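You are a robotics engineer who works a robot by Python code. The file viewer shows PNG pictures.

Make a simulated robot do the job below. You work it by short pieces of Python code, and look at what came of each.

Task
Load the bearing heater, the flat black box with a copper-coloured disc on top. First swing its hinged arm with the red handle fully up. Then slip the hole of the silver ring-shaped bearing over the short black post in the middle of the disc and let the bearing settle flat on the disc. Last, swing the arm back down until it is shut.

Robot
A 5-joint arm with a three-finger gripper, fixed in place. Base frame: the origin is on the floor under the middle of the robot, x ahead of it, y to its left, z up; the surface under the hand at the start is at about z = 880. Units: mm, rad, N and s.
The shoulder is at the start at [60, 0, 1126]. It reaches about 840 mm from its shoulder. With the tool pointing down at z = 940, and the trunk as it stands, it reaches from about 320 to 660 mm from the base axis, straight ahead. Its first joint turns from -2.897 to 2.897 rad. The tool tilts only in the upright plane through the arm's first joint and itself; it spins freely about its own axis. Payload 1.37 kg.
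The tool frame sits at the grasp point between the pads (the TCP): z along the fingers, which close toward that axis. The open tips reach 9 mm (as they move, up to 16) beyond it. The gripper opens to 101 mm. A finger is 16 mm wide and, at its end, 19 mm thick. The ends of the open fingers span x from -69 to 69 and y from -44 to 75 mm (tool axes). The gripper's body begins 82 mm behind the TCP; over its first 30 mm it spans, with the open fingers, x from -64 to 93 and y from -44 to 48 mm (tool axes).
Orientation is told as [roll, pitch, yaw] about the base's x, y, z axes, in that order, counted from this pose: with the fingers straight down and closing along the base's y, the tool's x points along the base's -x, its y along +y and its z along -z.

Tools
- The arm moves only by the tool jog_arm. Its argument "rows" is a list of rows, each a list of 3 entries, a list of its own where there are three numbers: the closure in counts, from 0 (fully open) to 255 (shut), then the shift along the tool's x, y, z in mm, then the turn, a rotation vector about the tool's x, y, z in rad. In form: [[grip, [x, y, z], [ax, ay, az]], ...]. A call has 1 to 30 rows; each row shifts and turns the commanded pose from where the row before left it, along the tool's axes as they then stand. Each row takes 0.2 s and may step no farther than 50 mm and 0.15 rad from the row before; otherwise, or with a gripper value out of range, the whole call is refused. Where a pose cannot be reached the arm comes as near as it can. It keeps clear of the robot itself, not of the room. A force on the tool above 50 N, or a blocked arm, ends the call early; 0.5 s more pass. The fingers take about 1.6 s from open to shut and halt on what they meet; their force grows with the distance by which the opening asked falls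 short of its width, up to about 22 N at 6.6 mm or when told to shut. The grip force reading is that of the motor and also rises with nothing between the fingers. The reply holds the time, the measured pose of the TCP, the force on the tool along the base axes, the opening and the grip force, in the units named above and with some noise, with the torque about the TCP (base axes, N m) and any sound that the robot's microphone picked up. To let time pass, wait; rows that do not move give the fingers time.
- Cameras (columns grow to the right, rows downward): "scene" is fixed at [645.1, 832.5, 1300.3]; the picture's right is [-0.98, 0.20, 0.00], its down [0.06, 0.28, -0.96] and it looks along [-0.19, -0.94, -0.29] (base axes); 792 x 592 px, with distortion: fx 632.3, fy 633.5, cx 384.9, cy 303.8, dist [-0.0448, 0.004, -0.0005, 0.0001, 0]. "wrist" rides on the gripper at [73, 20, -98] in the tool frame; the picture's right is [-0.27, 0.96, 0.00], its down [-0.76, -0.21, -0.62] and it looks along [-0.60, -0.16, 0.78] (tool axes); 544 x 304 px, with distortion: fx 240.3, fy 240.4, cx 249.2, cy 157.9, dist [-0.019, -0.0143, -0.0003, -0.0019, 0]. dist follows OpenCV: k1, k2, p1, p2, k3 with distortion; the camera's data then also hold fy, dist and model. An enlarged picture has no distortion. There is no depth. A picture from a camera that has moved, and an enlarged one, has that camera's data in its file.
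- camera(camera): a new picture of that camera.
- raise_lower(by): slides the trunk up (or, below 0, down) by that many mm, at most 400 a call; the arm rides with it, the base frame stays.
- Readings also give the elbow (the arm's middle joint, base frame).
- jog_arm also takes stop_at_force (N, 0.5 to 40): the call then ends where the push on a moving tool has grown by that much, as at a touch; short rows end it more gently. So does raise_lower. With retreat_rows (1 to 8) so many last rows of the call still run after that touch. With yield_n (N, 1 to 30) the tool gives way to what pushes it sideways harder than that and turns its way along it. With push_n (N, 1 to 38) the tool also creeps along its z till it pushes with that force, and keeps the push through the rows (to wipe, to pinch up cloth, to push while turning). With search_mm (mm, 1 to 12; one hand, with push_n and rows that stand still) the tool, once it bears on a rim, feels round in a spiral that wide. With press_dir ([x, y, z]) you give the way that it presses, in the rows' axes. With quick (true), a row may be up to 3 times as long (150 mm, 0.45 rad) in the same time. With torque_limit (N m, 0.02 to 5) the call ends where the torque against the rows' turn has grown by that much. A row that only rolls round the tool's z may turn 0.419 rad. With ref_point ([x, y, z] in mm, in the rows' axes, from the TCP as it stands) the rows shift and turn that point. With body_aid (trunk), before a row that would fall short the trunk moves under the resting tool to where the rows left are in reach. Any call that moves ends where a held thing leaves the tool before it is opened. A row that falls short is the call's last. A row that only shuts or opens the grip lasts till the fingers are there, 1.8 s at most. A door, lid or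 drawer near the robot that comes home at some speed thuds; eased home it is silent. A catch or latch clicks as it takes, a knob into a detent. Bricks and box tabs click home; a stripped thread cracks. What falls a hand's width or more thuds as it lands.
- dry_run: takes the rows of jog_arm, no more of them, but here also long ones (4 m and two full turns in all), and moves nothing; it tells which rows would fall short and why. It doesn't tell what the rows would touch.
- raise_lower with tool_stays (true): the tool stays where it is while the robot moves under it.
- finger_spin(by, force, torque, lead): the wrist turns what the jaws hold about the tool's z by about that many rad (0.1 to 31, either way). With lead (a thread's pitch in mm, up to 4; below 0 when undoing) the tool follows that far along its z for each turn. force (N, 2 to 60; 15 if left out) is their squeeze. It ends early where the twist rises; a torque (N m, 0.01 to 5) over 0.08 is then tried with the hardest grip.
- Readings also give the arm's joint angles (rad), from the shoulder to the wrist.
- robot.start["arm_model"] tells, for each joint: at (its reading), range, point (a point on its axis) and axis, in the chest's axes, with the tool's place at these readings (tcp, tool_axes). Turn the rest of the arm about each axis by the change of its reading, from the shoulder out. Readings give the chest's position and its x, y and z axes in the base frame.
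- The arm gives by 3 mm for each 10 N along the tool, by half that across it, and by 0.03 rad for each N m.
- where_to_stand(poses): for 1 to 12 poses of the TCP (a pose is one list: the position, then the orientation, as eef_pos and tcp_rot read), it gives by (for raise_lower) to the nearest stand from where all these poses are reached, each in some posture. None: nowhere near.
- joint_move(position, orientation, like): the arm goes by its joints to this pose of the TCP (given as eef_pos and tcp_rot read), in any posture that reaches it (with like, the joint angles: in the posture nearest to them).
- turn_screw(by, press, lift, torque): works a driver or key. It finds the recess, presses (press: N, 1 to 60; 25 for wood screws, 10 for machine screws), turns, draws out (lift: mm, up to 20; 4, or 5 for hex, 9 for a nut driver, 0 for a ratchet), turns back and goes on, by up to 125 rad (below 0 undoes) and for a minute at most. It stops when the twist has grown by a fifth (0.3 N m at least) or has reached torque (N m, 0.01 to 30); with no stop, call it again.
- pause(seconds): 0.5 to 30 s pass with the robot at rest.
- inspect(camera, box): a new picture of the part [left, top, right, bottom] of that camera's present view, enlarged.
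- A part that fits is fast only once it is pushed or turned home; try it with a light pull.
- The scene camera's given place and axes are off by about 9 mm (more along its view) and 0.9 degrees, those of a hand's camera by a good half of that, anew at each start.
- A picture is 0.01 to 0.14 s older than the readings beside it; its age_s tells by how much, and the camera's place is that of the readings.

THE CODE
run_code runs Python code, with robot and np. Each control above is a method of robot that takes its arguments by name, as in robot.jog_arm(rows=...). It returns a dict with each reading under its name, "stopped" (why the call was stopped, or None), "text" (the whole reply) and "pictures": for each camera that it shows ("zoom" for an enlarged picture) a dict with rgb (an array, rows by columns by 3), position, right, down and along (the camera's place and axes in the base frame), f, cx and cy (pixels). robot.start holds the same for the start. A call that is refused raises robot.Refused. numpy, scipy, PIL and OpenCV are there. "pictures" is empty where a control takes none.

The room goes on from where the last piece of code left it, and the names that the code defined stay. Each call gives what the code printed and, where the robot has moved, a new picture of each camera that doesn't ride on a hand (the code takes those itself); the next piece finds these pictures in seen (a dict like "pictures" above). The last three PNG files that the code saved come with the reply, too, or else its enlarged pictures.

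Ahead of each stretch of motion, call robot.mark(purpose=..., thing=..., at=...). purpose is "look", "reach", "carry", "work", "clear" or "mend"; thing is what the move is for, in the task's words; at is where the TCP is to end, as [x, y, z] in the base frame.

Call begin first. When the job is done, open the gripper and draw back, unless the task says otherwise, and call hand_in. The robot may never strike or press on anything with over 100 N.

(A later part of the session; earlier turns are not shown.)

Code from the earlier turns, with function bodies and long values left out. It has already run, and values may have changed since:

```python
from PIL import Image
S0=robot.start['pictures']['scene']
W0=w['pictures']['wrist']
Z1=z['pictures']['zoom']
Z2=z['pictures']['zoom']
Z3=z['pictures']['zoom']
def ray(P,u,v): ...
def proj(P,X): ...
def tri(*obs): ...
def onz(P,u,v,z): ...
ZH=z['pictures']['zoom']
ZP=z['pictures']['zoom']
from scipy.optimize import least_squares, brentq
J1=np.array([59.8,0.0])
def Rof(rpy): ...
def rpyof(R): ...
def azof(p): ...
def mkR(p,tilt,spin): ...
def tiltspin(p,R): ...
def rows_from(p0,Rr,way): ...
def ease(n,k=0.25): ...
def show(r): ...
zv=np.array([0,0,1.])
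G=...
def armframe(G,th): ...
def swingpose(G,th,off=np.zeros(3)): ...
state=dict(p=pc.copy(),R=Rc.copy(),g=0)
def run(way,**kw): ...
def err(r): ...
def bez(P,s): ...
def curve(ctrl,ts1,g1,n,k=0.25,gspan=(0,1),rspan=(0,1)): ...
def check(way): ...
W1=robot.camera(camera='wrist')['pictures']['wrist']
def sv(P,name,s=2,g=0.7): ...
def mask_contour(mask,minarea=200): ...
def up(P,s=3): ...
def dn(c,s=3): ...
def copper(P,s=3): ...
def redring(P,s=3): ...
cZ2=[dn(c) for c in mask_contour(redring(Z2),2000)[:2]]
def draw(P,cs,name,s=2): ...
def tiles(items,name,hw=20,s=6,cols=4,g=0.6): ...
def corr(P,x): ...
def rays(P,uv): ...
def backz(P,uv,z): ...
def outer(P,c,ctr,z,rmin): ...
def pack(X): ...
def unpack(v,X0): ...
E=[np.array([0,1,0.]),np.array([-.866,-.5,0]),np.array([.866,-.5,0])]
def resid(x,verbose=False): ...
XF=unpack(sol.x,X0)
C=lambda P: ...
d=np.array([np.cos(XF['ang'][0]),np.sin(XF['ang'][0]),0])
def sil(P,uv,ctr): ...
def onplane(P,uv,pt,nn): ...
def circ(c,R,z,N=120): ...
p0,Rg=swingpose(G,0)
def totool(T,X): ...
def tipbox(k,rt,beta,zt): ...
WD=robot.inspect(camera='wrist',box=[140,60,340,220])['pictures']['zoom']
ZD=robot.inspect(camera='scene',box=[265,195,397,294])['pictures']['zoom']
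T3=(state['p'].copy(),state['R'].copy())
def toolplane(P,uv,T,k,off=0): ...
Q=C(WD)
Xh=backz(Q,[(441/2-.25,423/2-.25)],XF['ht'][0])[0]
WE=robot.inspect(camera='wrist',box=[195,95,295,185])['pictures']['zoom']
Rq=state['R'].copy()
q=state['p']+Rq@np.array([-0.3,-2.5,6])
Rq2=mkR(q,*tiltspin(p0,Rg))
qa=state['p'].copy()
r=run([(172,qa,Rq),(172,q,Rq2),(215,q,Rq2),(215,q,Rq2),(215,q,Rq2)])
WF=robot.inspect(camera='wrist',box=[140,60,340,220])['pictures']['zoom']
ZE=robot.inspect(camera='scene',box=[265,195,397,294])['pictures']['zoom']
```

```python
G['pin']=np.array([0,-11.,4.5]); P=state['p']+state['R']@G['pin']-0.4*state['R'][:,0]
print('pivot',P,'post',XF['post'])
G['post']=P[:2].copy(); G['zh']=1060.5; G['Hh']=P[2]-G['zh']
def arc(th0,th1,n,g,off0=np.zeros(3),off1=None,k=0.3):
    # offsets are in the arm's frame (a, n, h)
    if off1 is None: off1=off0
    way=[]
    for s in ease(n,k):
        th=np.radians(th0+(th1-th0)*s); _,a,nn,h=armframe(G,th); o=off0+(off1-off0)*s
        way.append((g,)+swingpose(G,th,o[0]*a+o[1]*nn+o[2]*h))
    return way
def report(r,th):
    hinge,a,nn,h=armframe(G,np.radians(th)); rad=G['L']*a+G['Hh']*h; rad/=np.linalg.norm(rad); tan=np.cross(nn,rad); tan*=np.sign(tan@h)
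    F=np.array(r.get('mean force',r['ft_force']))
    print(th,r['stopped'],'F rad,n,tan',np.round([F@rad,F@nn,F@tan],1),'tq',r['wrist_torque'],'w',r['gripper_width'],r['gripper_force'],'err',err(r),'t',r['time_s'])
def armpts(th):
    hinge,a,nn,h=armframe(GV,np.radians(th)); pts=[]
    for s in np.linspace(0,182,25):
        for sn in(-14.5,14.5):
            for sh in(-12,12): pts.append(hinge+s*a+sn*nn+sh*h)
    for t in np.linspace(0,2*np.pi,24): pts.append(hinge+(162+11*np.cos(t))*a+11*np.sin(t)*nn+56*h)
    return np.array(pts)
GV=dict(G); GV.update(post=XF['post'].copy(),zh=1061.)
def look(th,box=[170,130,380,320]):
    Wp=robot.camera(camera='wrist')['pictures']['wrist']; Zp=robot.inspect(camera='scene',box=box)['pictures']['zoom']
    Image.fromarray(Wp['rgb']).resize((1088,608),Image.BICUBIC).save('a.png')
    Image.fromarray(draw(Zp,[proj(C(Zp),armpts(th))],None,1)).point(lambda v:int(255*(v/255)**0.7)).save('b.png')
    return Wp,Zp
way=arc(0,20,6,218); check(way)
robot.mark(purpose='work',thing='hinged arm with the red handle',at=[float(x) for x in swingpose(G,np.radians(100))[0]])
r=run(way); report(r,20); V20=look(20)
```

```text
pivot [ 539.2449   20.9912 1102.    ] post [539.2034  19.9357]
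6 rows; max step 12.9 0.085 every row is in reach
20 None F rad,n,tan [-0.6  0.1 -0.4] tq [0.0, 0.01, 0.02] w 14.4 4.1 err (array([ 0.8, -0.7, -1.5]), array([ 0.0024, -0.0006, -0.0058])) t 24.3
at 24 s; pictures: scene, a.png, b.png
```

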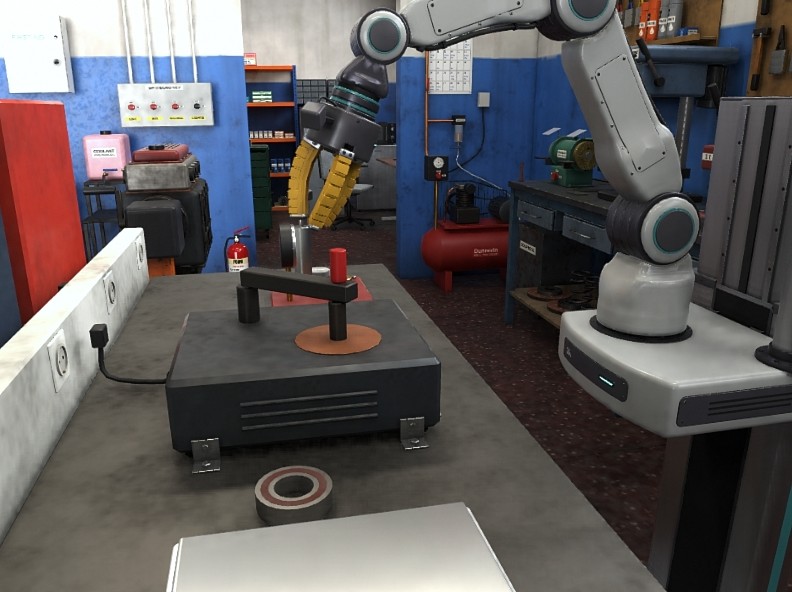

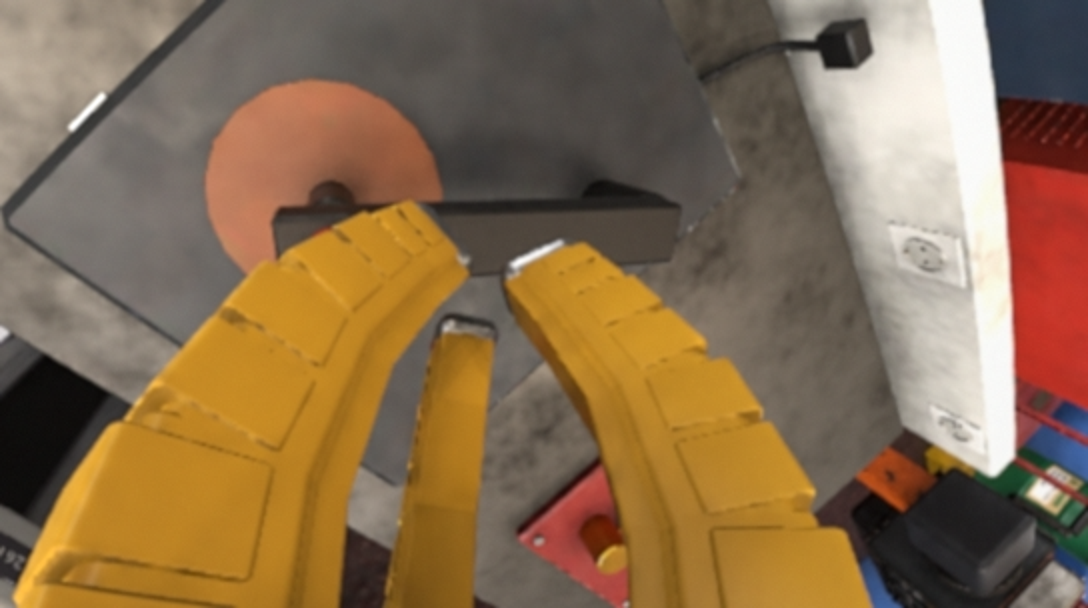

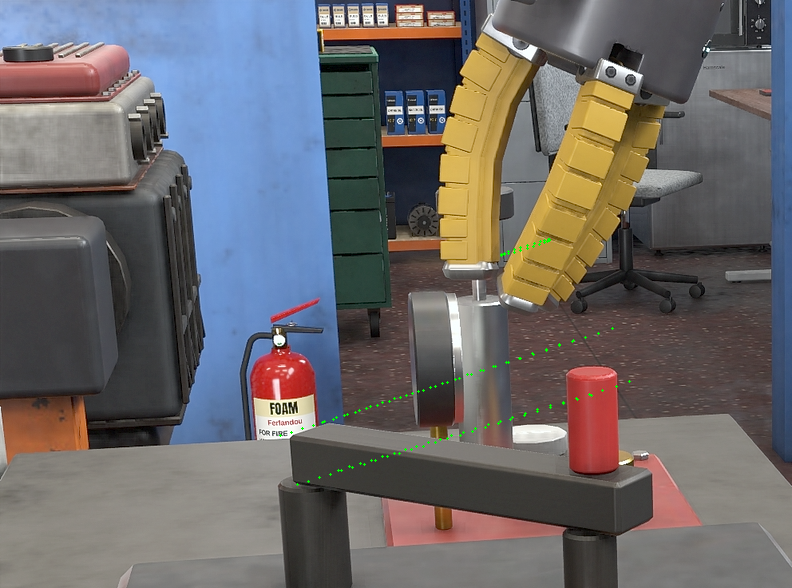

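```python
ZP2=robot.inspect(camera='scene',box=[272,240,412,360])['pictures']['zoom']
ZH2=robot.inspect(camera='scene',box=[200,245,332,344])['pictures']['zoom']
gam=lambda a,g=0.55:(255*(a/255.)**g).astype(np.uint8)
Image.fromarray(gam(np.hstack([ZP['rgb'],ZP2['rgb']]))).save('a.png')
Image.fromarray(gam(np.hstack([ZH['rgb'],ZH2['rgb']]))).save('b.png')
WG=robot.inspect(camera='wrist',box=[100,60,380,170])['pictures']['zoom']; sv(WG,'c.png')
print(state['last']['text'])
```

```text
time_s: 24.3
eef_pos: [565.5, 0.1, 1161.5]
tcp_rot: [0.367, 0.142, -1.922]
ft_force: [0.3, -0.1, -0.7]
wrist_torque: [0.0, 0.01, 0.02]
gripper_width: 14.4
gripper_force: 4.1
joint angles: [0.0, 0.368, 0.0, 1.524, 0.0, 0.855, 1.946]
elbow: [216.3, 1.9, 1427.5]
joints allow a turn about the tool's z of: [1.047, -4.887]
trunk travel left (down, up): [-525.0, 65.0]
chest position: [-1.3, 2.1, 1125.9]
chest axes: [[1.0, 0.0, 0.0], [0.0, 1.0, -0.0007], [0.0, 0.0007, 1.0]]
at 24 s; pictures: a.png, b.png, c.png
```

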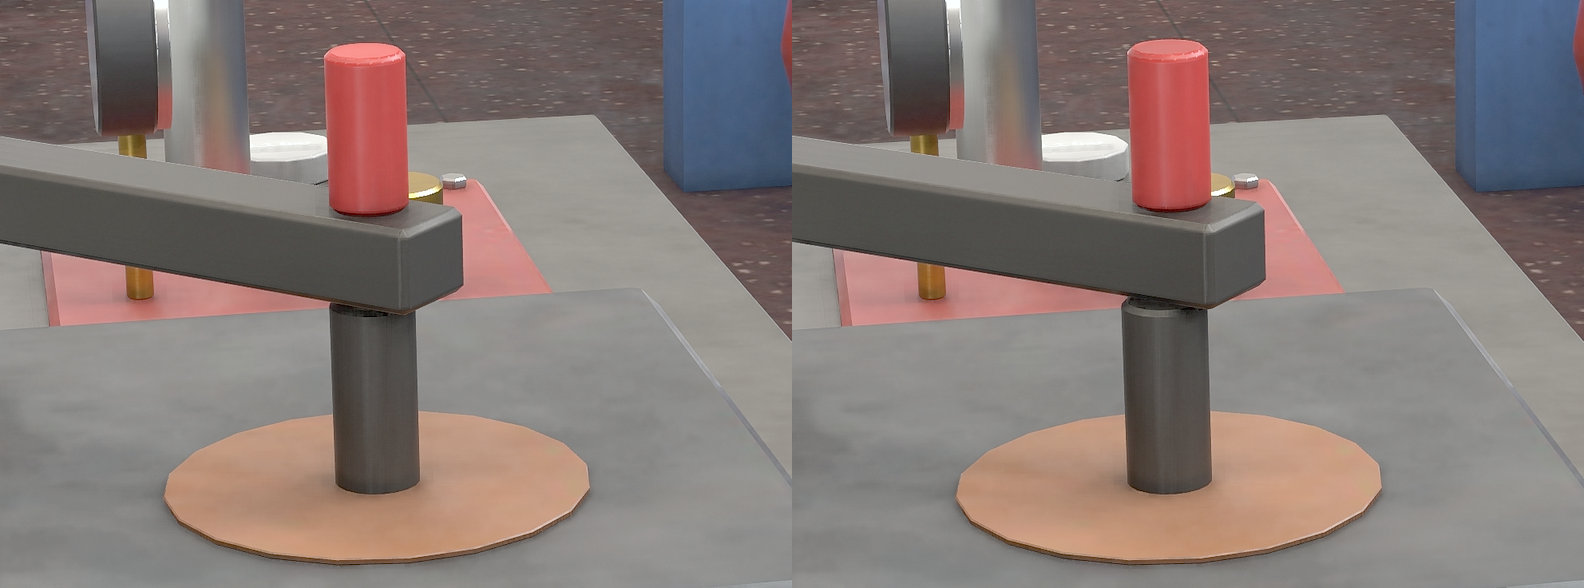

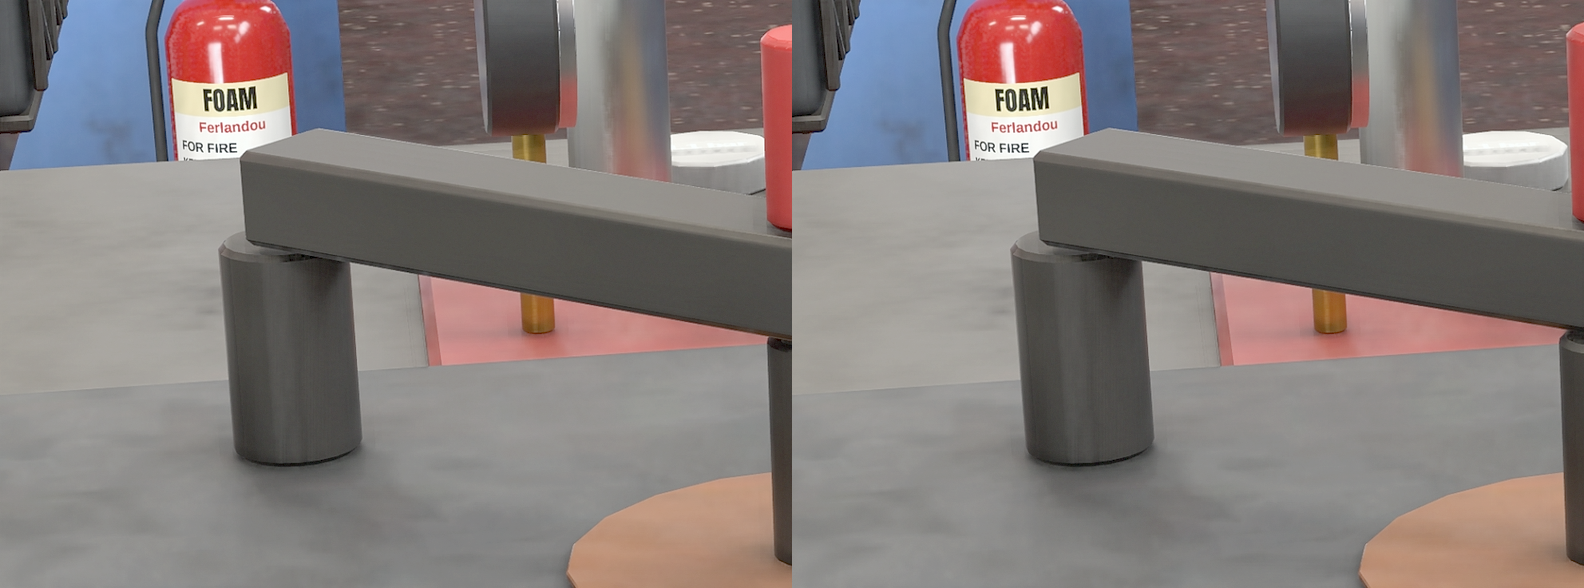

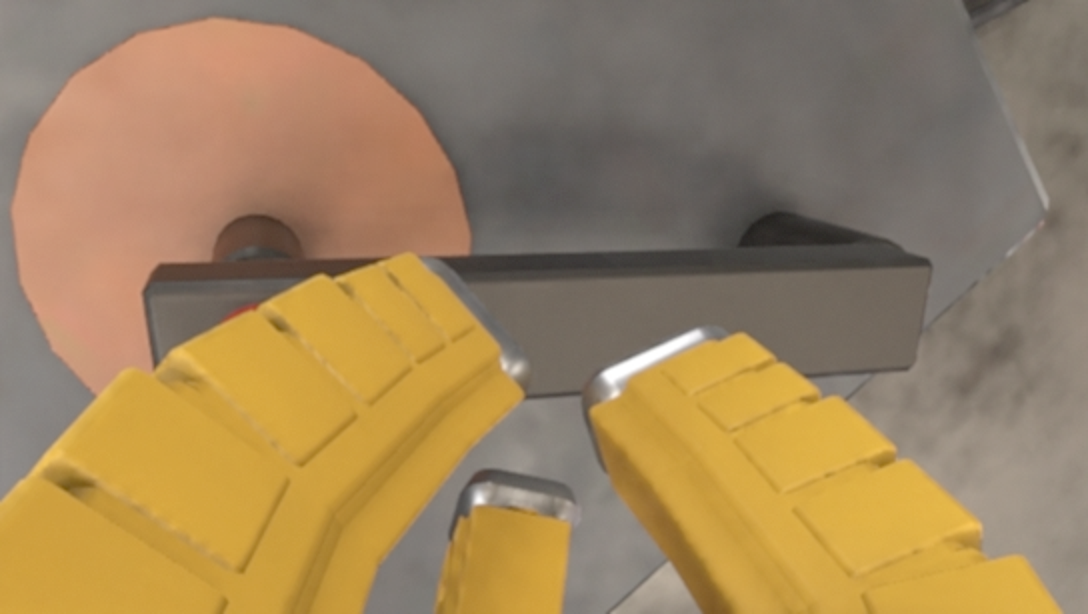

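```python
hinge2=XF['post']+162*d[:2]; print('hinge',hinge2)
Xh=backz(C(ZP2),[(1168-792,46.5)],XF['ht'][0])[0]; print('handle by z',Xh)
def hpos(phi): return hinge2+162*np.array([np.cos(XF['ang'][0]+np.pi+phi),np.sin(XF['ang'][0]+np.pi+phi)])
for ph in (0,1,1.5,2,2.5): print(ph,proj(C(ZP2),np.r_[hpos(np.radians(ph)),XF['ht']]).round(1))
Wv=V20[0]
print('brass',tri((C(Wv),612/2,558/2),(C(W0),15/2,272/2),(C(Z1),548,205)))
print('plate screw',tri((C(Wv),539/2,541/2),(C(W1),586/2,454/2)))
print('plate corner',backz(C(Wv),[(519/2,531/2)],895),backz(C(W0),[(52/2,178/2)],895))
ZS=robot.inspect(camera='scene',box=[240,175,420,330])['pictures']['zoom']; sv(ZS,'a.png',1)
WS=robot.inspect(camera='wrist',box=[220,200,400,304])['pictures']['zoom']; sv(WS,'b.png',2)
for ph in range(0,131,10):
    q=hpos(np.radians(ph)); print(ph,q.round(0),np.linalg.norm(q-J1).round(0))
```

```text
hinge [658.6536 -89.4976]
handle by z [ 535.5478   16.2956 1117.102 ]
0 [[364.3  50. ]]
1 [[370.3  48. ]]
1.5 [[373.2  47. ]]
2 [[376.  46.]]
2.5 [[378.9  45. ]]
brass (array([ 466.8, -448.8,  953.7]), [np.float64(4.4), np.float64(0.6), np.float64(4.1)])
plate screw (array([ 427.8, -378.3,  928.1]), [np.float64(0.2), np.float64(0.2)])
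plate corner [[ 409.4339 -385.1563  895.    ]] [[ 401.5538 -386.1426  895.    ]]
0 [539.  20.] 480.0
10 [522.  -2.] 462.0
20 [509. -28.] 450.0
30 [500. -54.] 444.0
40 [497. -82.] 445.0
50 [ 498. -111.] 452.0
60 [ 504. -138.] 465.0
70 [ 515. -164.] 484.0
80 [ 530. -188.] 507.0
90 [ 549. -209.] 532.0
100 [ 572. -226.] 560.0
110 [ 597. -239.] 588.0
120 [ 624. -248.] 616.0
130 [ 652. -251.] 643.0
at 24 s; pictures: a.png, b.png
```

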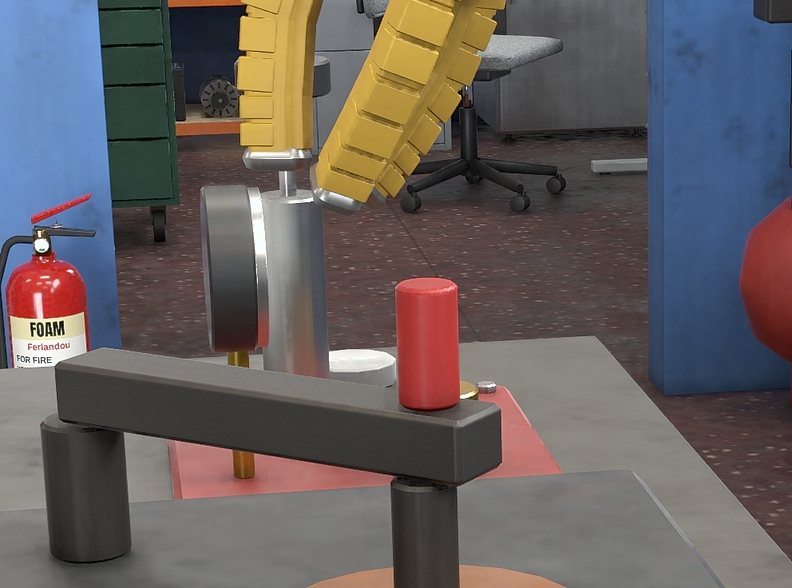

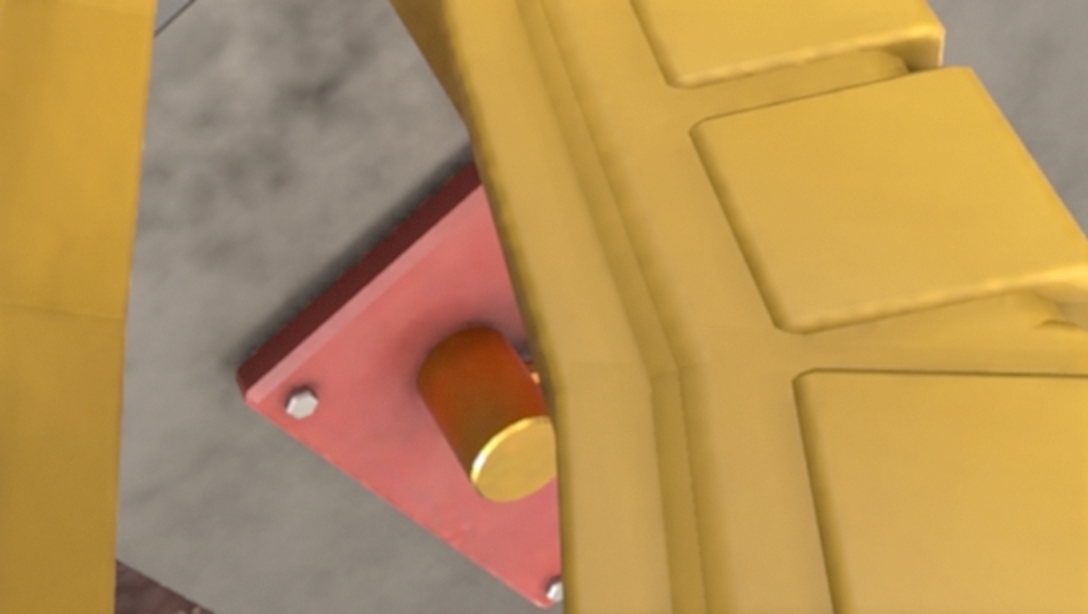

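```python
ZG_=1103.
sp0=tiltspin(state['p'],state['R'])[1]
pg=np.r_[hpos(np.radians(2))+np.array([0.0,0.5]),ZG_]
way=curve([pg+[0,0,62],pg+[0,0,55],pg],(0,sp0),110,10,k=0.3,gspan=(0,0.15),rspan=(0,0.65))
for g,q,Q in way: print(int(g),q.round(0),np.degrees(tiltspin(q,Q)).round(0))
Rg2=way[-1][2]
way+=[(225,pg,Rg2)]*3
check(way)
robot.mark(purpose='mend',thing='red handle of the hinged arm',at=[float(x) for x in pg])
r=run(way); print(r['text'],err(r))
WF=robot.inspect(camera='wrist',box=[140,60,340,220])['pictures']['zoom']
ZE=robot.inspect(camera='scene',box=[265,195,397,294])['pictures']['zoom']
sv(WF,'a.png');sv(ZE,'b.png',1)
```

```text
194 [ 562.    2. 1163.] [  21. -111.]
129 [ 556.    6. 1163.] [  18. -111.]
110 [ 547.   10. 1162.] [  14. -111.]
110 [ 539.   14. 1155.] [  10. -111.]
110 [ 537.   16. 1145.] [   5. -111.]
110 [ 536.   16. 1134.] [   1. -111.]
110 [ 536.   16. 1124.] [  -0. -111.]
110 [ 535.   16. 1113.] [  -0. -111.]
110 [ 535.   16. 1106.] [  -0. -111.]
110 [ 535.   16. 1103.] [  -0. -111.]
13 rows; max step 10.7 0.077 every row is in reach
time_s: 28.7
eef_pos: [536.8, 15.1, 1103.3]
tcp_rot: [0.002, -0.001, -1.911]
ft_force: [-0.1, -0.5, 3.3]
mean force: [0.42, -0.89, 2.42]
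wrist_torque: [0.01, -0.01, 0.02]
gripper_width: 14.6
gripper_force: 22.1
joint angles: [-0.031, 0.585, 0.0, 1.309, 0.0, 1.248, 1.944]
elbow: [274.9, 8.5, 1386.3]
joints allow a turn about the tool's z of: [1.047, -4.887]
trunk travel left (down, up): [-525.0, 65.0]
chest position: [-1.3, 2.1, 1126.0]
chest axes: [[1.0, 0.0, 0.0], [0.0, 1.0, -0.0007], [0.0, 0.0007, 1.0]] (array([ 1.3, -1.1,  0.3]), array([-0.0016, -0.0016, -0.0013]))
at 29 s; pictures: scene, a.png, b.png
```

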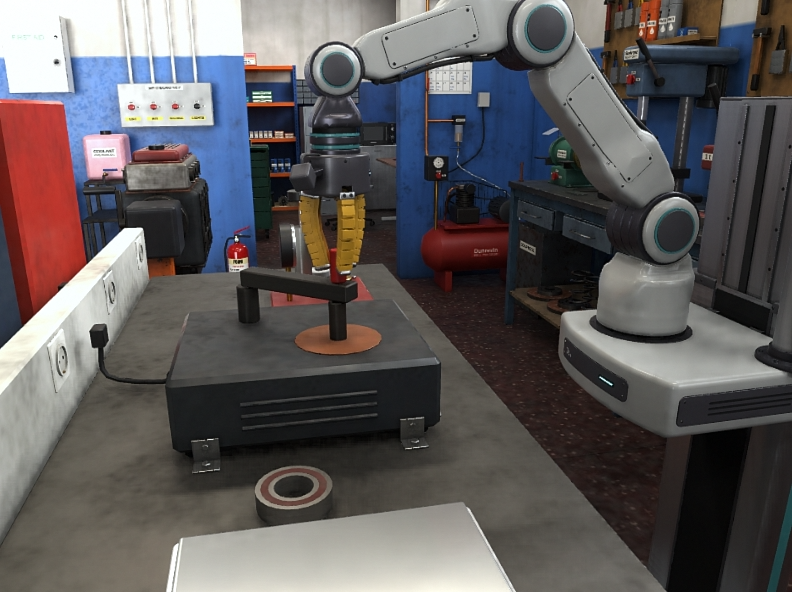

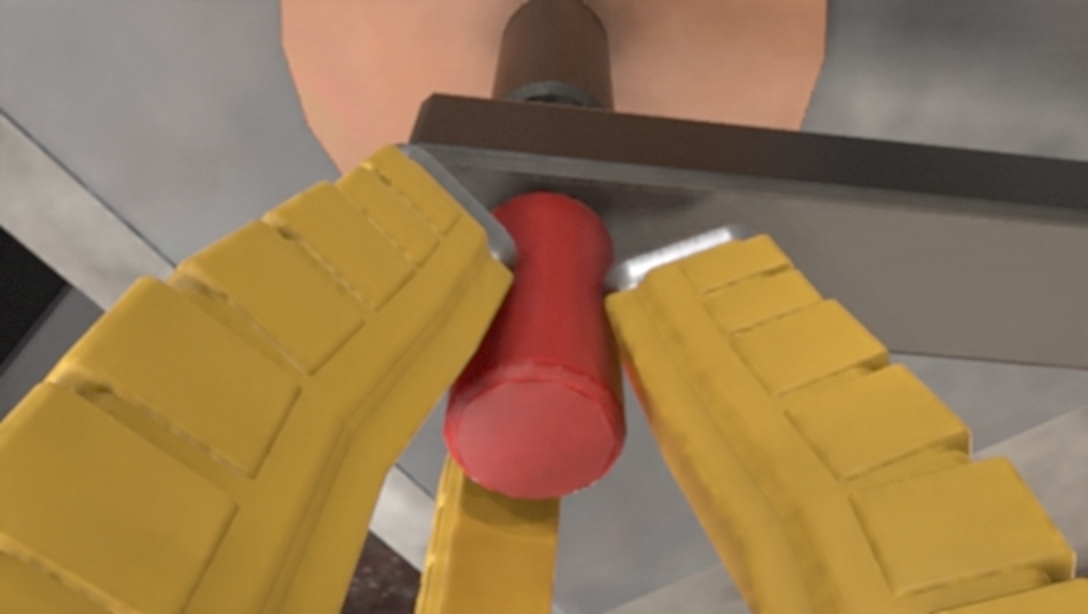

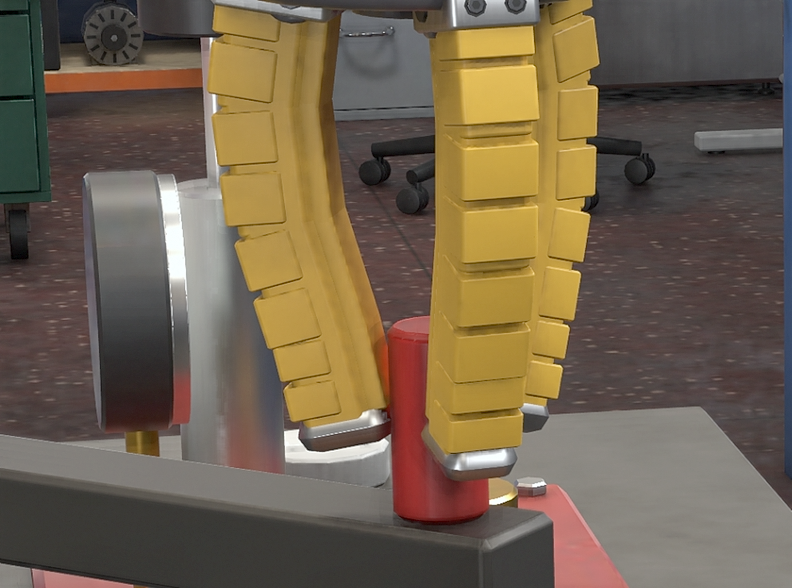

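```python
A0=XF['ang'][0]+np.pi
H=dict(c=pg[:2]-162*np.array([np.cos(A0+np.radians(2)),np.sin(A0+np.radians(2))]),L=162.,z=ZG_,yaw0=sp0+azof(pg)-np.radians(2))
def tiltfor(q,lim=592):
    rad=np.linalg.norm(q[:2]-J1)
    f=lambda t:np.hypot(rad-235*np.sin(t),q[2]+235*np.cos(t)-1126)-lim
    return 0. if f(0)<=0 else brentq(f,0,1.0)
def swiv(ph,dr=0.,dz=0.):
    u=np.array([np.cos(A0+np.radians(ph)),np.sin(A0+np.radians(ph))])
    P=np.r_[H['c']+(H['L']+dr)*u,H['z']+dz-4.]
    tl=tiltfor(P+[0,0,4]); R=mkR(P,tl,H['yaw0']+np.radians(ph)-azof(P))
    return P-4*R[:,2],R
def sarc(a,b,n,g=225,dr0=0,dr1=None,k=0.3,lin=False):
    dr1=dr0 if dr1 is None else dr1
    ss=np.arange(1,n+1)/n if lin else ease(n,k)
    return [(g,)+swiv(a+(b-a)*s,dr0+(dr1-dr0)*s) for s in ss]
def phi_of(p):
    v=np.array(p[:2])-H['c']; return np.degrees((np.arctan2(v[1],v[0])-A0+1)%(2*np.pi)-1)
def srep(r):
    ph=phi_of(np.array(r['eef_pos'])+4*Rof(r['tcp_rot'])[:,2]); u=np.array([np.cos(A0+np.radians(ph)),np.sin(A0+np.radians(ph)),0]); t=np.cross(zv,u); F=np.array(r.get('mean force',r['ft_force']))
    print('phi',ph.round(1),r['stopped'],'F rad,tan,z',np.round([F@u,F@t,F[2]],1),'tq',r['wrist_torque'],'w',r['gripper_width'],r['gripper_force'],'err',err(r),'t',r['time_s'],[l for l in r['text'].split('\n') if 'sound' in l or 'hear' in l])
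    return ph
def barpts(ph):
    u=np.array([np.cos(A0+np.radians(ph)),np.sin(A0+np.radians(ph)),0]); t=np.cross(zv,u); c=np.r_[hinge2,1061]; pts=[]
    for s in np.linspace(0,182,20):
        for sn in(-14.5,14.5):
            for sh in(-12,12): pts.append(c+s*u+sn*t+sh*zv)
    return np.vstack([pts,circ(c+162*u,11,1116,20)])
def slook(ph,box=[200,190,420,355]):
    Wp=robot.camera(camera='wrist')['pictures']['wrist']; Zp=robot.inspect(camera='scene',box=box)['pictures']['zoom']
    Image.fromarray(Wp['rgb']).resize((1088,608),Image.BICUBIC).save('a.png')
    Image.fromarray(draw(Zp,[proj(C(Zp),barpts(ph))],None,1)).point(lambda v:int(255*(v/255)**0.7)).save('b.png')
    return Wp,Zp
way=sarc(2,25,10,lin=True); check(way)
robot.mark(purpose='work',thing='hinged arm with the red handle',at=[float(x) for x in swiv(100)[0]])
r=run(way,stop_at_force=15); ph=srep(r); V25=slook(ph)
```

```text
10 rows; max step 6.5 0.04 every row is in reach
phi 24.9 None F rad,tan,z [-0.  -1.3  2.9] tq [0.0, 0.0, 0.01] w 15.8 19.1 err (array([ 0.9, -0.1, -0.3]), array([ 0.0001, -0.002 ,  0.0043])) t 31.7 []
at 32 s; pictures: scene, a.png, b.png
```

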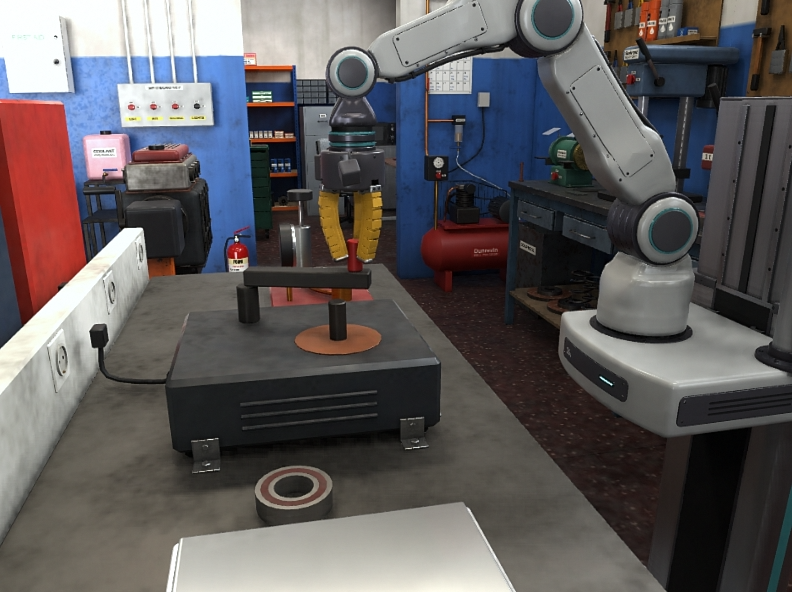

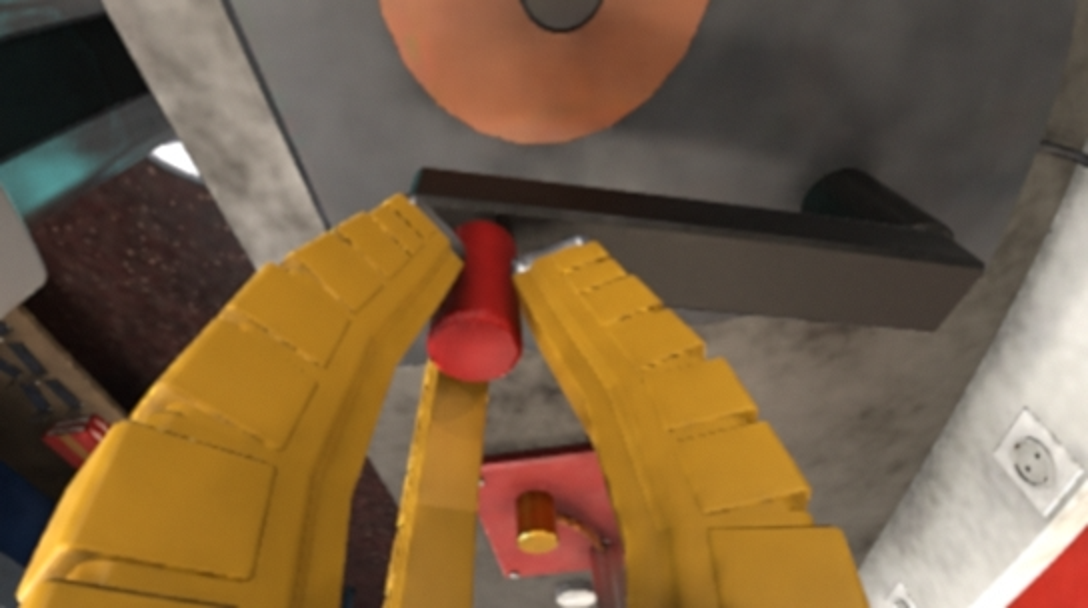

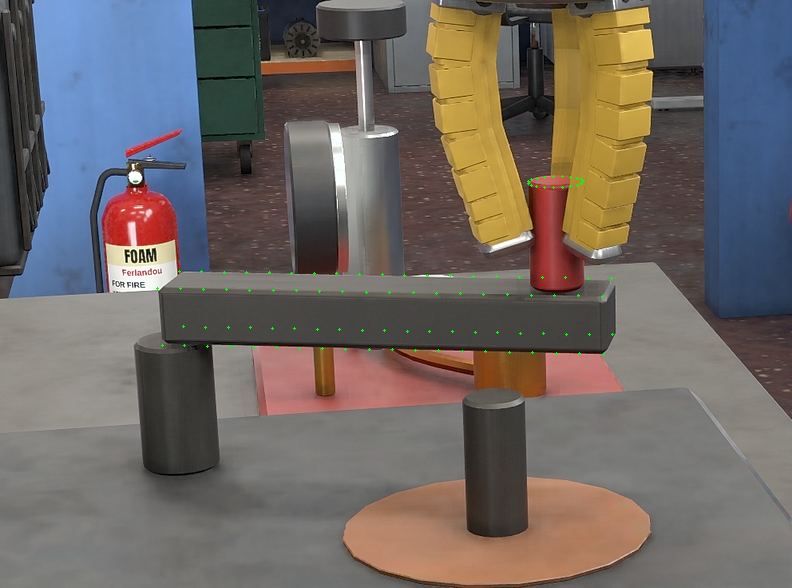

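```python
way=sarc(25,68,9,k=0.2); r=run(way); ph=srep(r)
if r['stopped'] is None and np.linalg.norm(r['ft_force'][:2])<8:
    way=sarc(68,125,28,lin=True)
    r=run(way,stop_at_force=7); ph=srep(r)
print(r['text']); VO=slook(ph)
```

```text
phi 67.4 None F rad,tan,z [ 1.1 -0.6  2.2] tq [-0.02, 0.06, 0.0] w 15.8 19.0 err (array([ 0.1,  1.8, -0.3]), array([0.0006, 0.0021, 0.0028])) t 33.9 []
phi 80.6 stopped in row 8: the force on the tool changed by as much as was asked; the commanded pose now lies on the row's line, as far along as the tool got F rad,tan,z [-0.7 -0.9  2.6] tq [0.03, -0.04, 0.1] w 15.5 19.1 err (array([0., 0., 0.]), array([0., 0., 0.])) t 36.2 []
time_s: 36.2
eef_pos: [531.4, -188.9, 1103.7]
tcp_rot: [-0.002, 0.01, -0.513]
ft_force: [0.0, 1.1, 2.6]
wrist_torque: [0.03, -0.04, 0.1]
gripper_width: 15.5
gripper_force: 19.1
joint angles: [0.384, 0.705, 0.0, 1.086, 0.0, 1.361, 0.129]
elbow: [289.3, -89.8, 1365.4]
joints allow a turn about the tool's z of: [2.793, -3.142]
trunk travel left (down, up): [-525.0, 65.0]
chest position: [-1.2, 1.8, 1125.9]
chest axes: [[1.0, -0.0001, 0.0], [0.0001, 1.0, -0.0004], [0.0, 0.0004, 1.0]]
stopped in row 8: the force on the tool changed by as much as was asked; the commanded pose now lies on the row's line, as far along as the tool got
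at 36 s; pictures: scene, a.png, b.png
```

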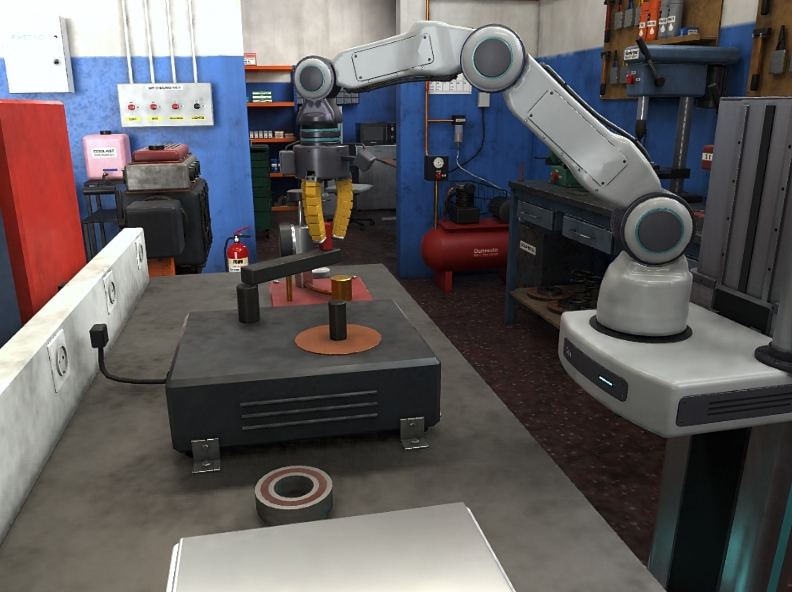

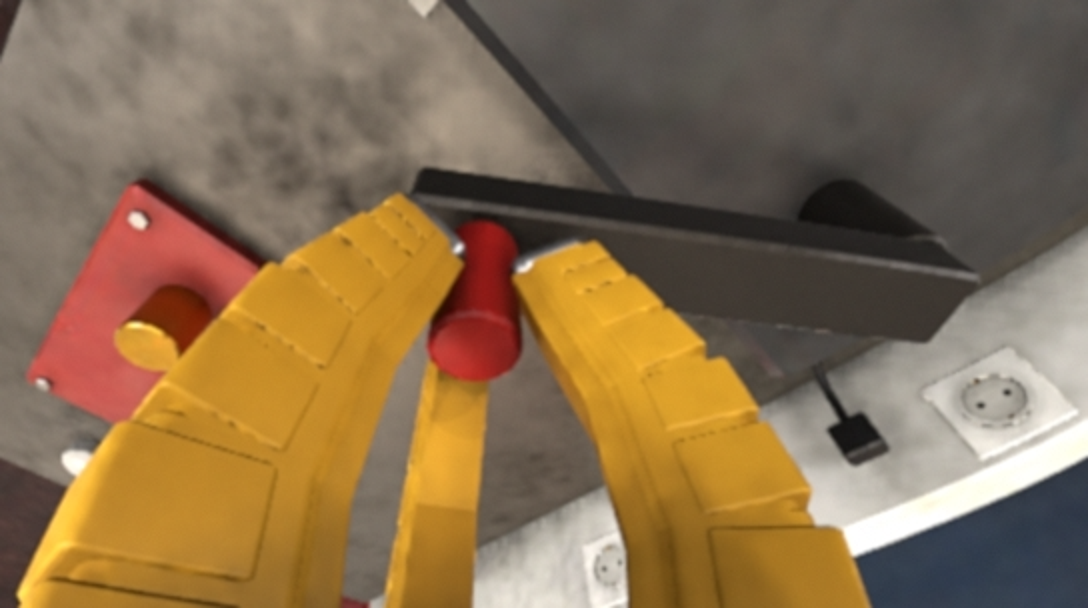

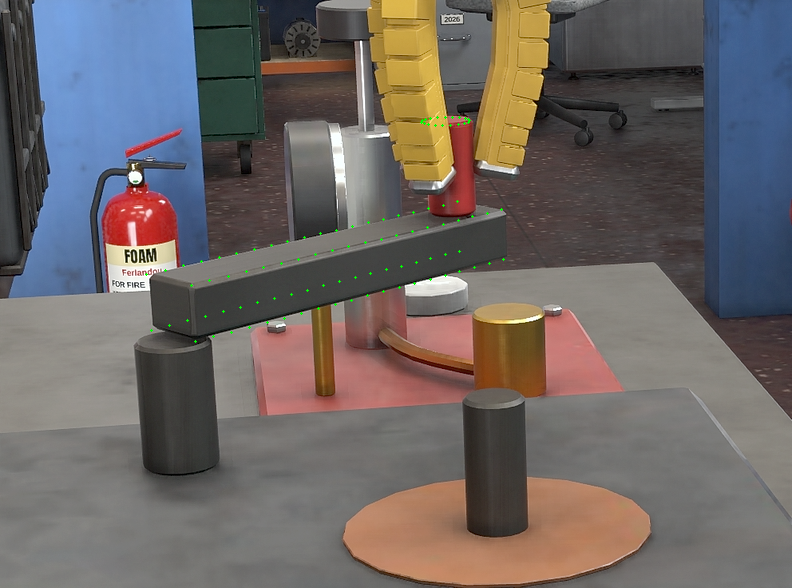

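```python
PH_OPEN=ph; r_open=state['last']; p_open=np.array(r_open['eef_pos'])
print('grey box',tri((C(S0),464,503),(C(W0),965/2,62/2)),tri((C(S0),181,538),(C(W0),1052/2,312/2)))
print('heater top corner',backz(C(Z3),[(680,310),(85,362)],988))
BC=XF['br'][:2].copy(); ZB=901.
pb=np.r_[BC,ZB]; tb=tiltfor(pb,595); print('tilt',np.degrees(tb))
def path(ctrl,n,gfun,tfun,k=0.25):
    P=[state['p']]+list(ctrl)
    uu=np.linspace(0,1,400); pts=np.array([bez(P,u) for u in uu]); L=np.r_[0,np.cumsum(np.linalg.norm(np.diff(pts,axis=0),axis=1))]
    way=[]
    for s in ease(n,k):
        q=bez(P,np.interp(s*L[-1],L,uu)); way.append((gfun(s,q),q,mkR(q,*tfun(s,q))))
    return way
ts0=tiltspin(state['p'],state['R']); print(np.degrees(ts0)); SP=ts0[1]
ps=state['p'].copy(); pre_b=pb+[0,0,75]
sm=lambda x:(lambda t:t*t*(3-2*t))(np.clip(x,0,1))
way=path([ps+[0,0,110],ps+[0,0,110],[540,0,1190],np.r_[BC-[15,5],1170],np.r_[BC,1080],pre_b],20,lambda s,q:130*(1-sm((s-0.05)/0.4)),lambda s,q:(max(tiltfor(q,597),np.radians(5)*sm((s-0.3)/0.4)),SP),k=0.3)
way=[(130,ps,state['R'].copy())]+way
for g,q,Q in way: print(int(g),q.round(0),np.degrees(tiltspin(q,Q)).round(1))
check(way)
```

```text
grey box (array([490.5, 428.1, 998.8]), [np.float64(4.4), np.float64(4.4)]) (array([ 694.7,  516.8, 1067.1]), [np.float64(0.5), np.float64(0.5)])
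heater top corner [[423.7288 123.4855 988.    ]
 [755.9695 121.5729 988.    ]]
tilt 2.5901068196979233
[-0.5831 -7.5637]
130 [ 531. -189. 1104.] [-0.6 -7.6]
130 [ 531. -189. 1109.] [-0.  -7.6]
130 [ 531. -189. 1124.] [-0.  -7.6]
128 [ 532. -187. 1147.] [-0.  -7.6]
118 [ 532. -175. 1175.] [-0.  -7.6]
97 [ 536. -144. 1190.] [-0.  -7.6]
67 [ 541. -106. 1193.] [-0.  -7.6]
37 [ 547.  -67. 1191.] [ 0.  -7.6]
12 [ 553.  -29. 1186.] [ 0.4 -7.6]
0 [ 560.    8. 1179.] [ 1.3 -7.6]
0 [ 567.   45. 1171.] [ 2.5 -7.6]
0 [ 575.   82. 1160.] [ 3.7 -7.6]
0 [ 583.  117. 1147.] [ 4.6 -7.6]
0 [ 592.  151. 1130.] [ 5.  -7.6]
0 [ 601.  182. 1109.] [ 5.  -7.6]
0 [ 609.  207. 1081.] [ 5.1 -7.6]
0 [ 615.  223. 1049.] [ 5.5 -7.6]
0 [ 618.  229. 1019.] [ 5.  -7.6]
0 [619. 231. 996.] [ 5.  -7.6]
0 [620. 231. 981.] [ 5.  -7.6]
0 [620. 231. 976.] [ 5.  -7.6]
21 rows; max step 38.8 0.079 every row is in reach
at 36 s; pictures: scene
```

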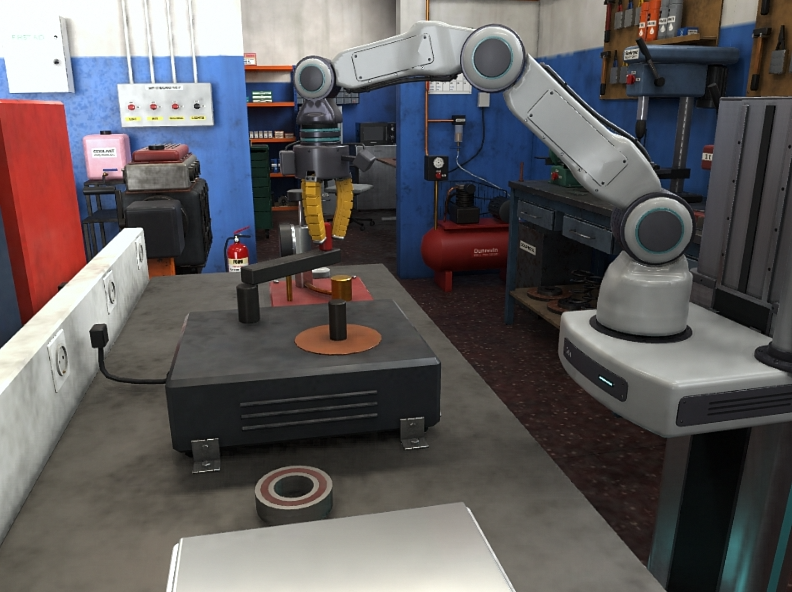

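```python
state['R']=mkR(ps,0,SP)
way=path([ps+[0,0,95],ps+[0,0,90],[545,0,1150],np.r_[BC-[15,5],1140],np.r_[BC,1070],pre_b],19,lambda s,q:130*(1-sm((s-0.08)/0.4)),lambda s,q:(max(tiltfor(q,598),np.radians(4.5)*sm((s-0.3)/0.4)),SP),k=0.3)
print([tuple(int(x) for x in w[1]) for w in way]); check(way)
robot.mark(purpose='clear',thing='red handle of the hinged arm',at=[float(x) for x in ps])
r=run([(130,ps,state['R'].copy())])
print(r['gripper_width'],r['time_s'])
robot.mark(purpose='reach',thing='bearing',at=[float(x) for x in pb])
r=run(way); show(r); print(err(r)); r6=r
W6=robot.camera(camera='wrist')['pictures']['wrist']; Image.fromarray(W6['rgb']).resize((1088,608),Image.BICUBIC).save('a.png')
Z6=robot.inspect(camera='scene',box=[200,380,400,540])['pictures']['zoom']; sv(Z6,'b.png',1)
ZO=robot.inspect(camera='scene',box=[200,190,420,355])['pictures']['zoom']
Image.fromarray(draw(ZO,[proj(C(ZO),barpts(80.2))],None,1)).save('c.png')
```

```text
[(531, -188, 1108), (531, -188, 1124), (531, -185, 1148), (534, -162, 1168), (538, -126, 1171), (544, -88, 1169), (550, -50, 1163), (557, -13, 1157), (564, 23, 1149), (571, 60, 1140), (579, 96, 1129), (588, 131, 1116), (597, 165, 1100), (605, 196, 1078), (613, 218, 1050), (617, 228, 1021), (619, 230, 996), (619, 230, 981), (619, 230, 976)]
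19 rows; max step 38.6 0.077 every row is in reach
48.0 37.2
{'stopped': None, 'time_s': 41.3, 'eef_pos': [618.5, 232.4, 974.6], 'tcp_rot': [0.008, -0.075, 0.258], 'ft_force': [-0.5, 0.1, 0.3], 'wrist_torque': [0.01, 0.03, 0.02], 'gripper_width': 98.9, 'gripper_force': 0.0, 'joint angles': [-0.393, 1.143, 0.0, 0.654, 0.0, 1.267, 0.134], 'chest position': [0.5, 2.1, 1127.0]}
(array([-1.1,  1.4, -1.4]), array([-0.003 ,  0.0022, -0.0011]))
at 41 s; pictures: scene, a.png, b.png, c.png
```

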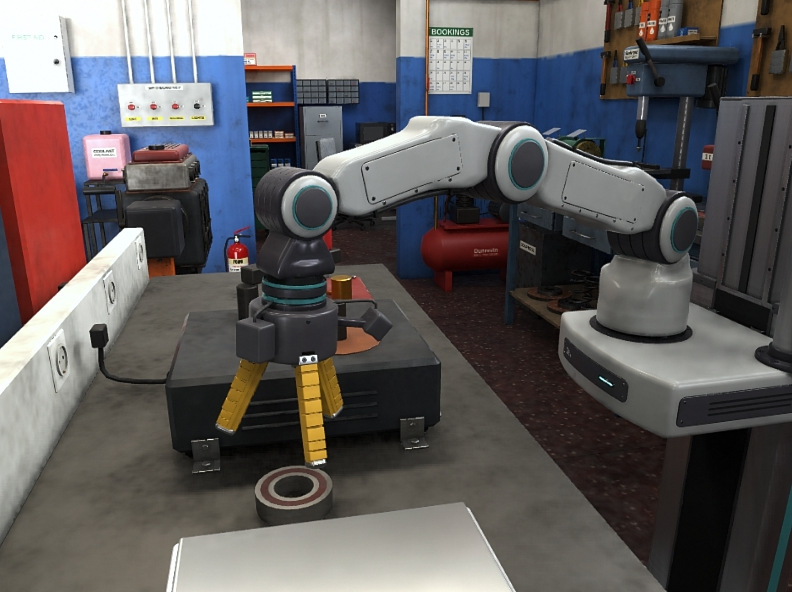

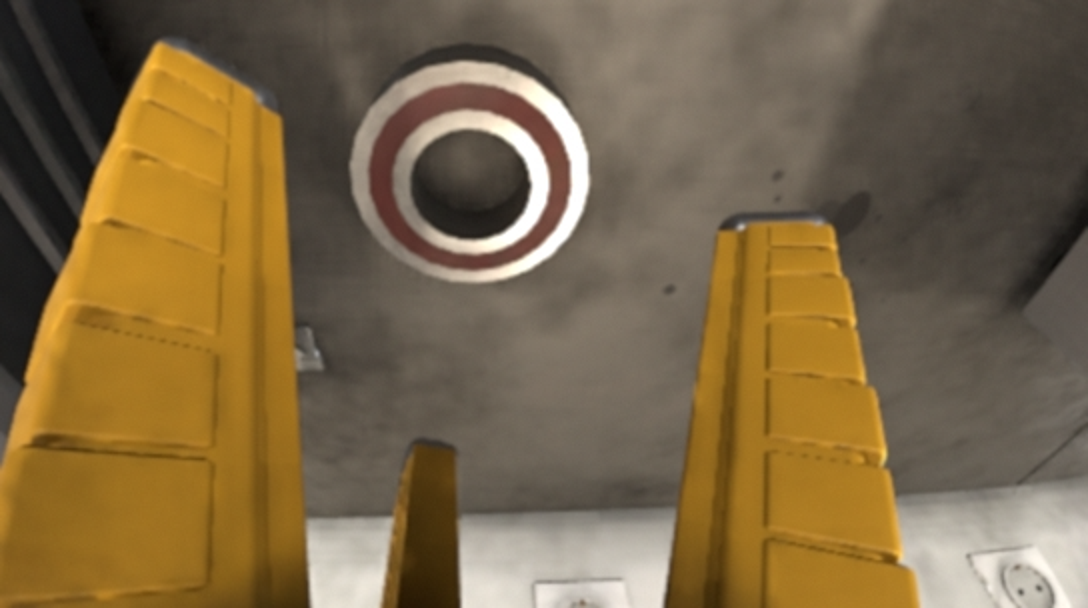

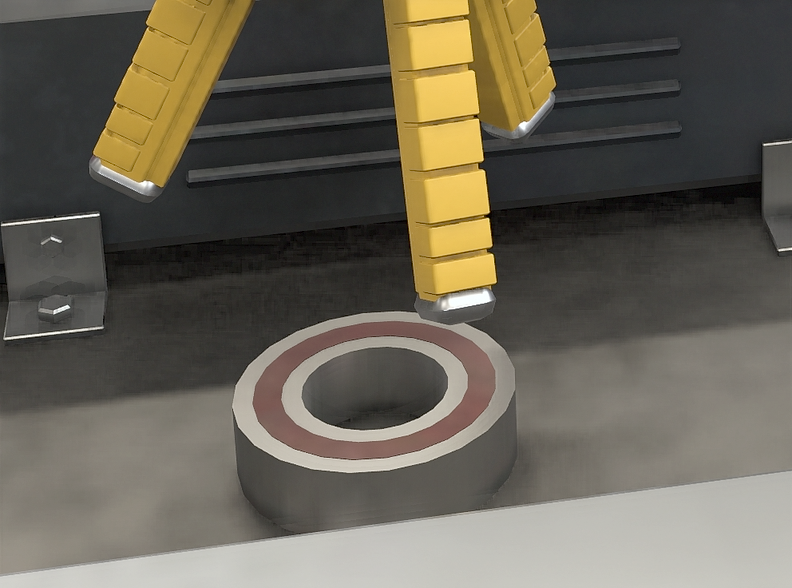

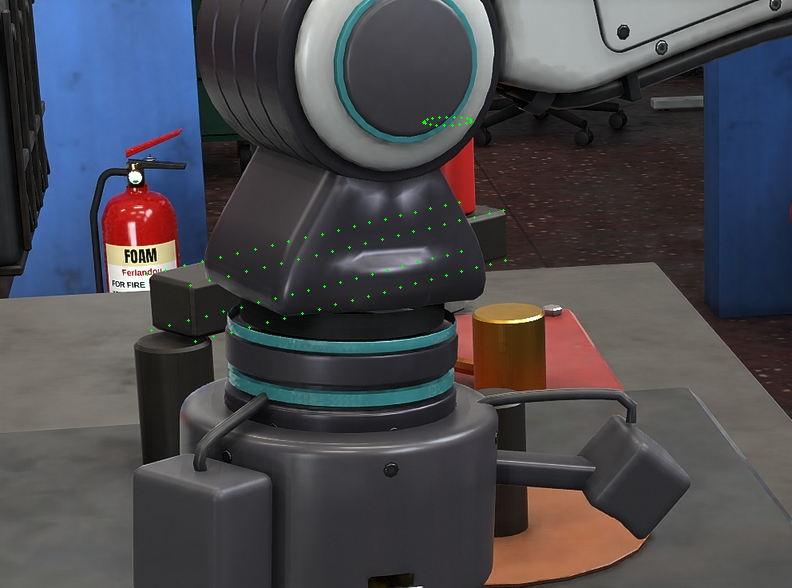

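```python
WR=robot.inspect(camera='wrist',box=[160,15,310,150])['pictures']['zoom']
cR=[dn(c) for c in mask_contour(redring(WR),2000)[:2]]
Image.fromarray(draw(WR,cR,None,2)).save('a.png')
def fitring(obs,x0,free_tilt=False):
    def f(v):
        res=[]
        nrm=np.array([v[3],v[4],1]) if free_tilt else zv; nrm=nrm/np.linalg.norm(nrm)
        for P,cs in obs:
            for c,Rr in cs:
                o,dd=rays(P,c[::max(1,len(c)//60)]); X=o+dd*(((v[:3]-o)@nrm)/(dd@nrm))[:,None]
                res.extend(np.linalg.norm(X-v[:3],axis=1)-Rr)
        return np.array(res)
    s=least_squares(f,np.r_[x0,0,0] if free_tilt else x0,loss='soft_l1',f_scale=0.3); return s.x,np.std(s.fun)
RO,RI=XF['br'][3:5]
print(fitring([(C(WR),[(cR[0],RO),(cR[1],RI)])],XF['br'][:3]))
print(fitring([(C(WR),[(cR[0],RO),(cR[1],RI)]),(C(Z2),[(cZ2[0],RO),(cZ2[1],RI)])],XF['br'][:3]))
print(XF['br'], WR['position'], state['p']+state['R']@np.array([73,20,-98]))
T6=(np.array(r6['eef_pos']),Rof(r6['tcp_rot']))
print(proj(C(Z6),np.array([T6[0]+T6[1]@(E[k]*XF['tip0'][0]+XF['tip0'][1]*zv) for k in range(3)])))
```

```text
(array([620.7297, 228.7087, 904.8123]), np.float64(0.14995355432938606))
(array([620.1912, 228.8815, 905.0153]), np.float64(0.5001579907243131))
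[619.5597 230.9705 906.2815  35.6173  27.76  ] [ 537.3  229.5 1067.7] [ 536.9631  228.7313 1068.2268]
[[452.7979 321.5571]
 [123.8222 185.0137]
 [517.6596 123.2745]]
at 41 s; pictures: a.png
```

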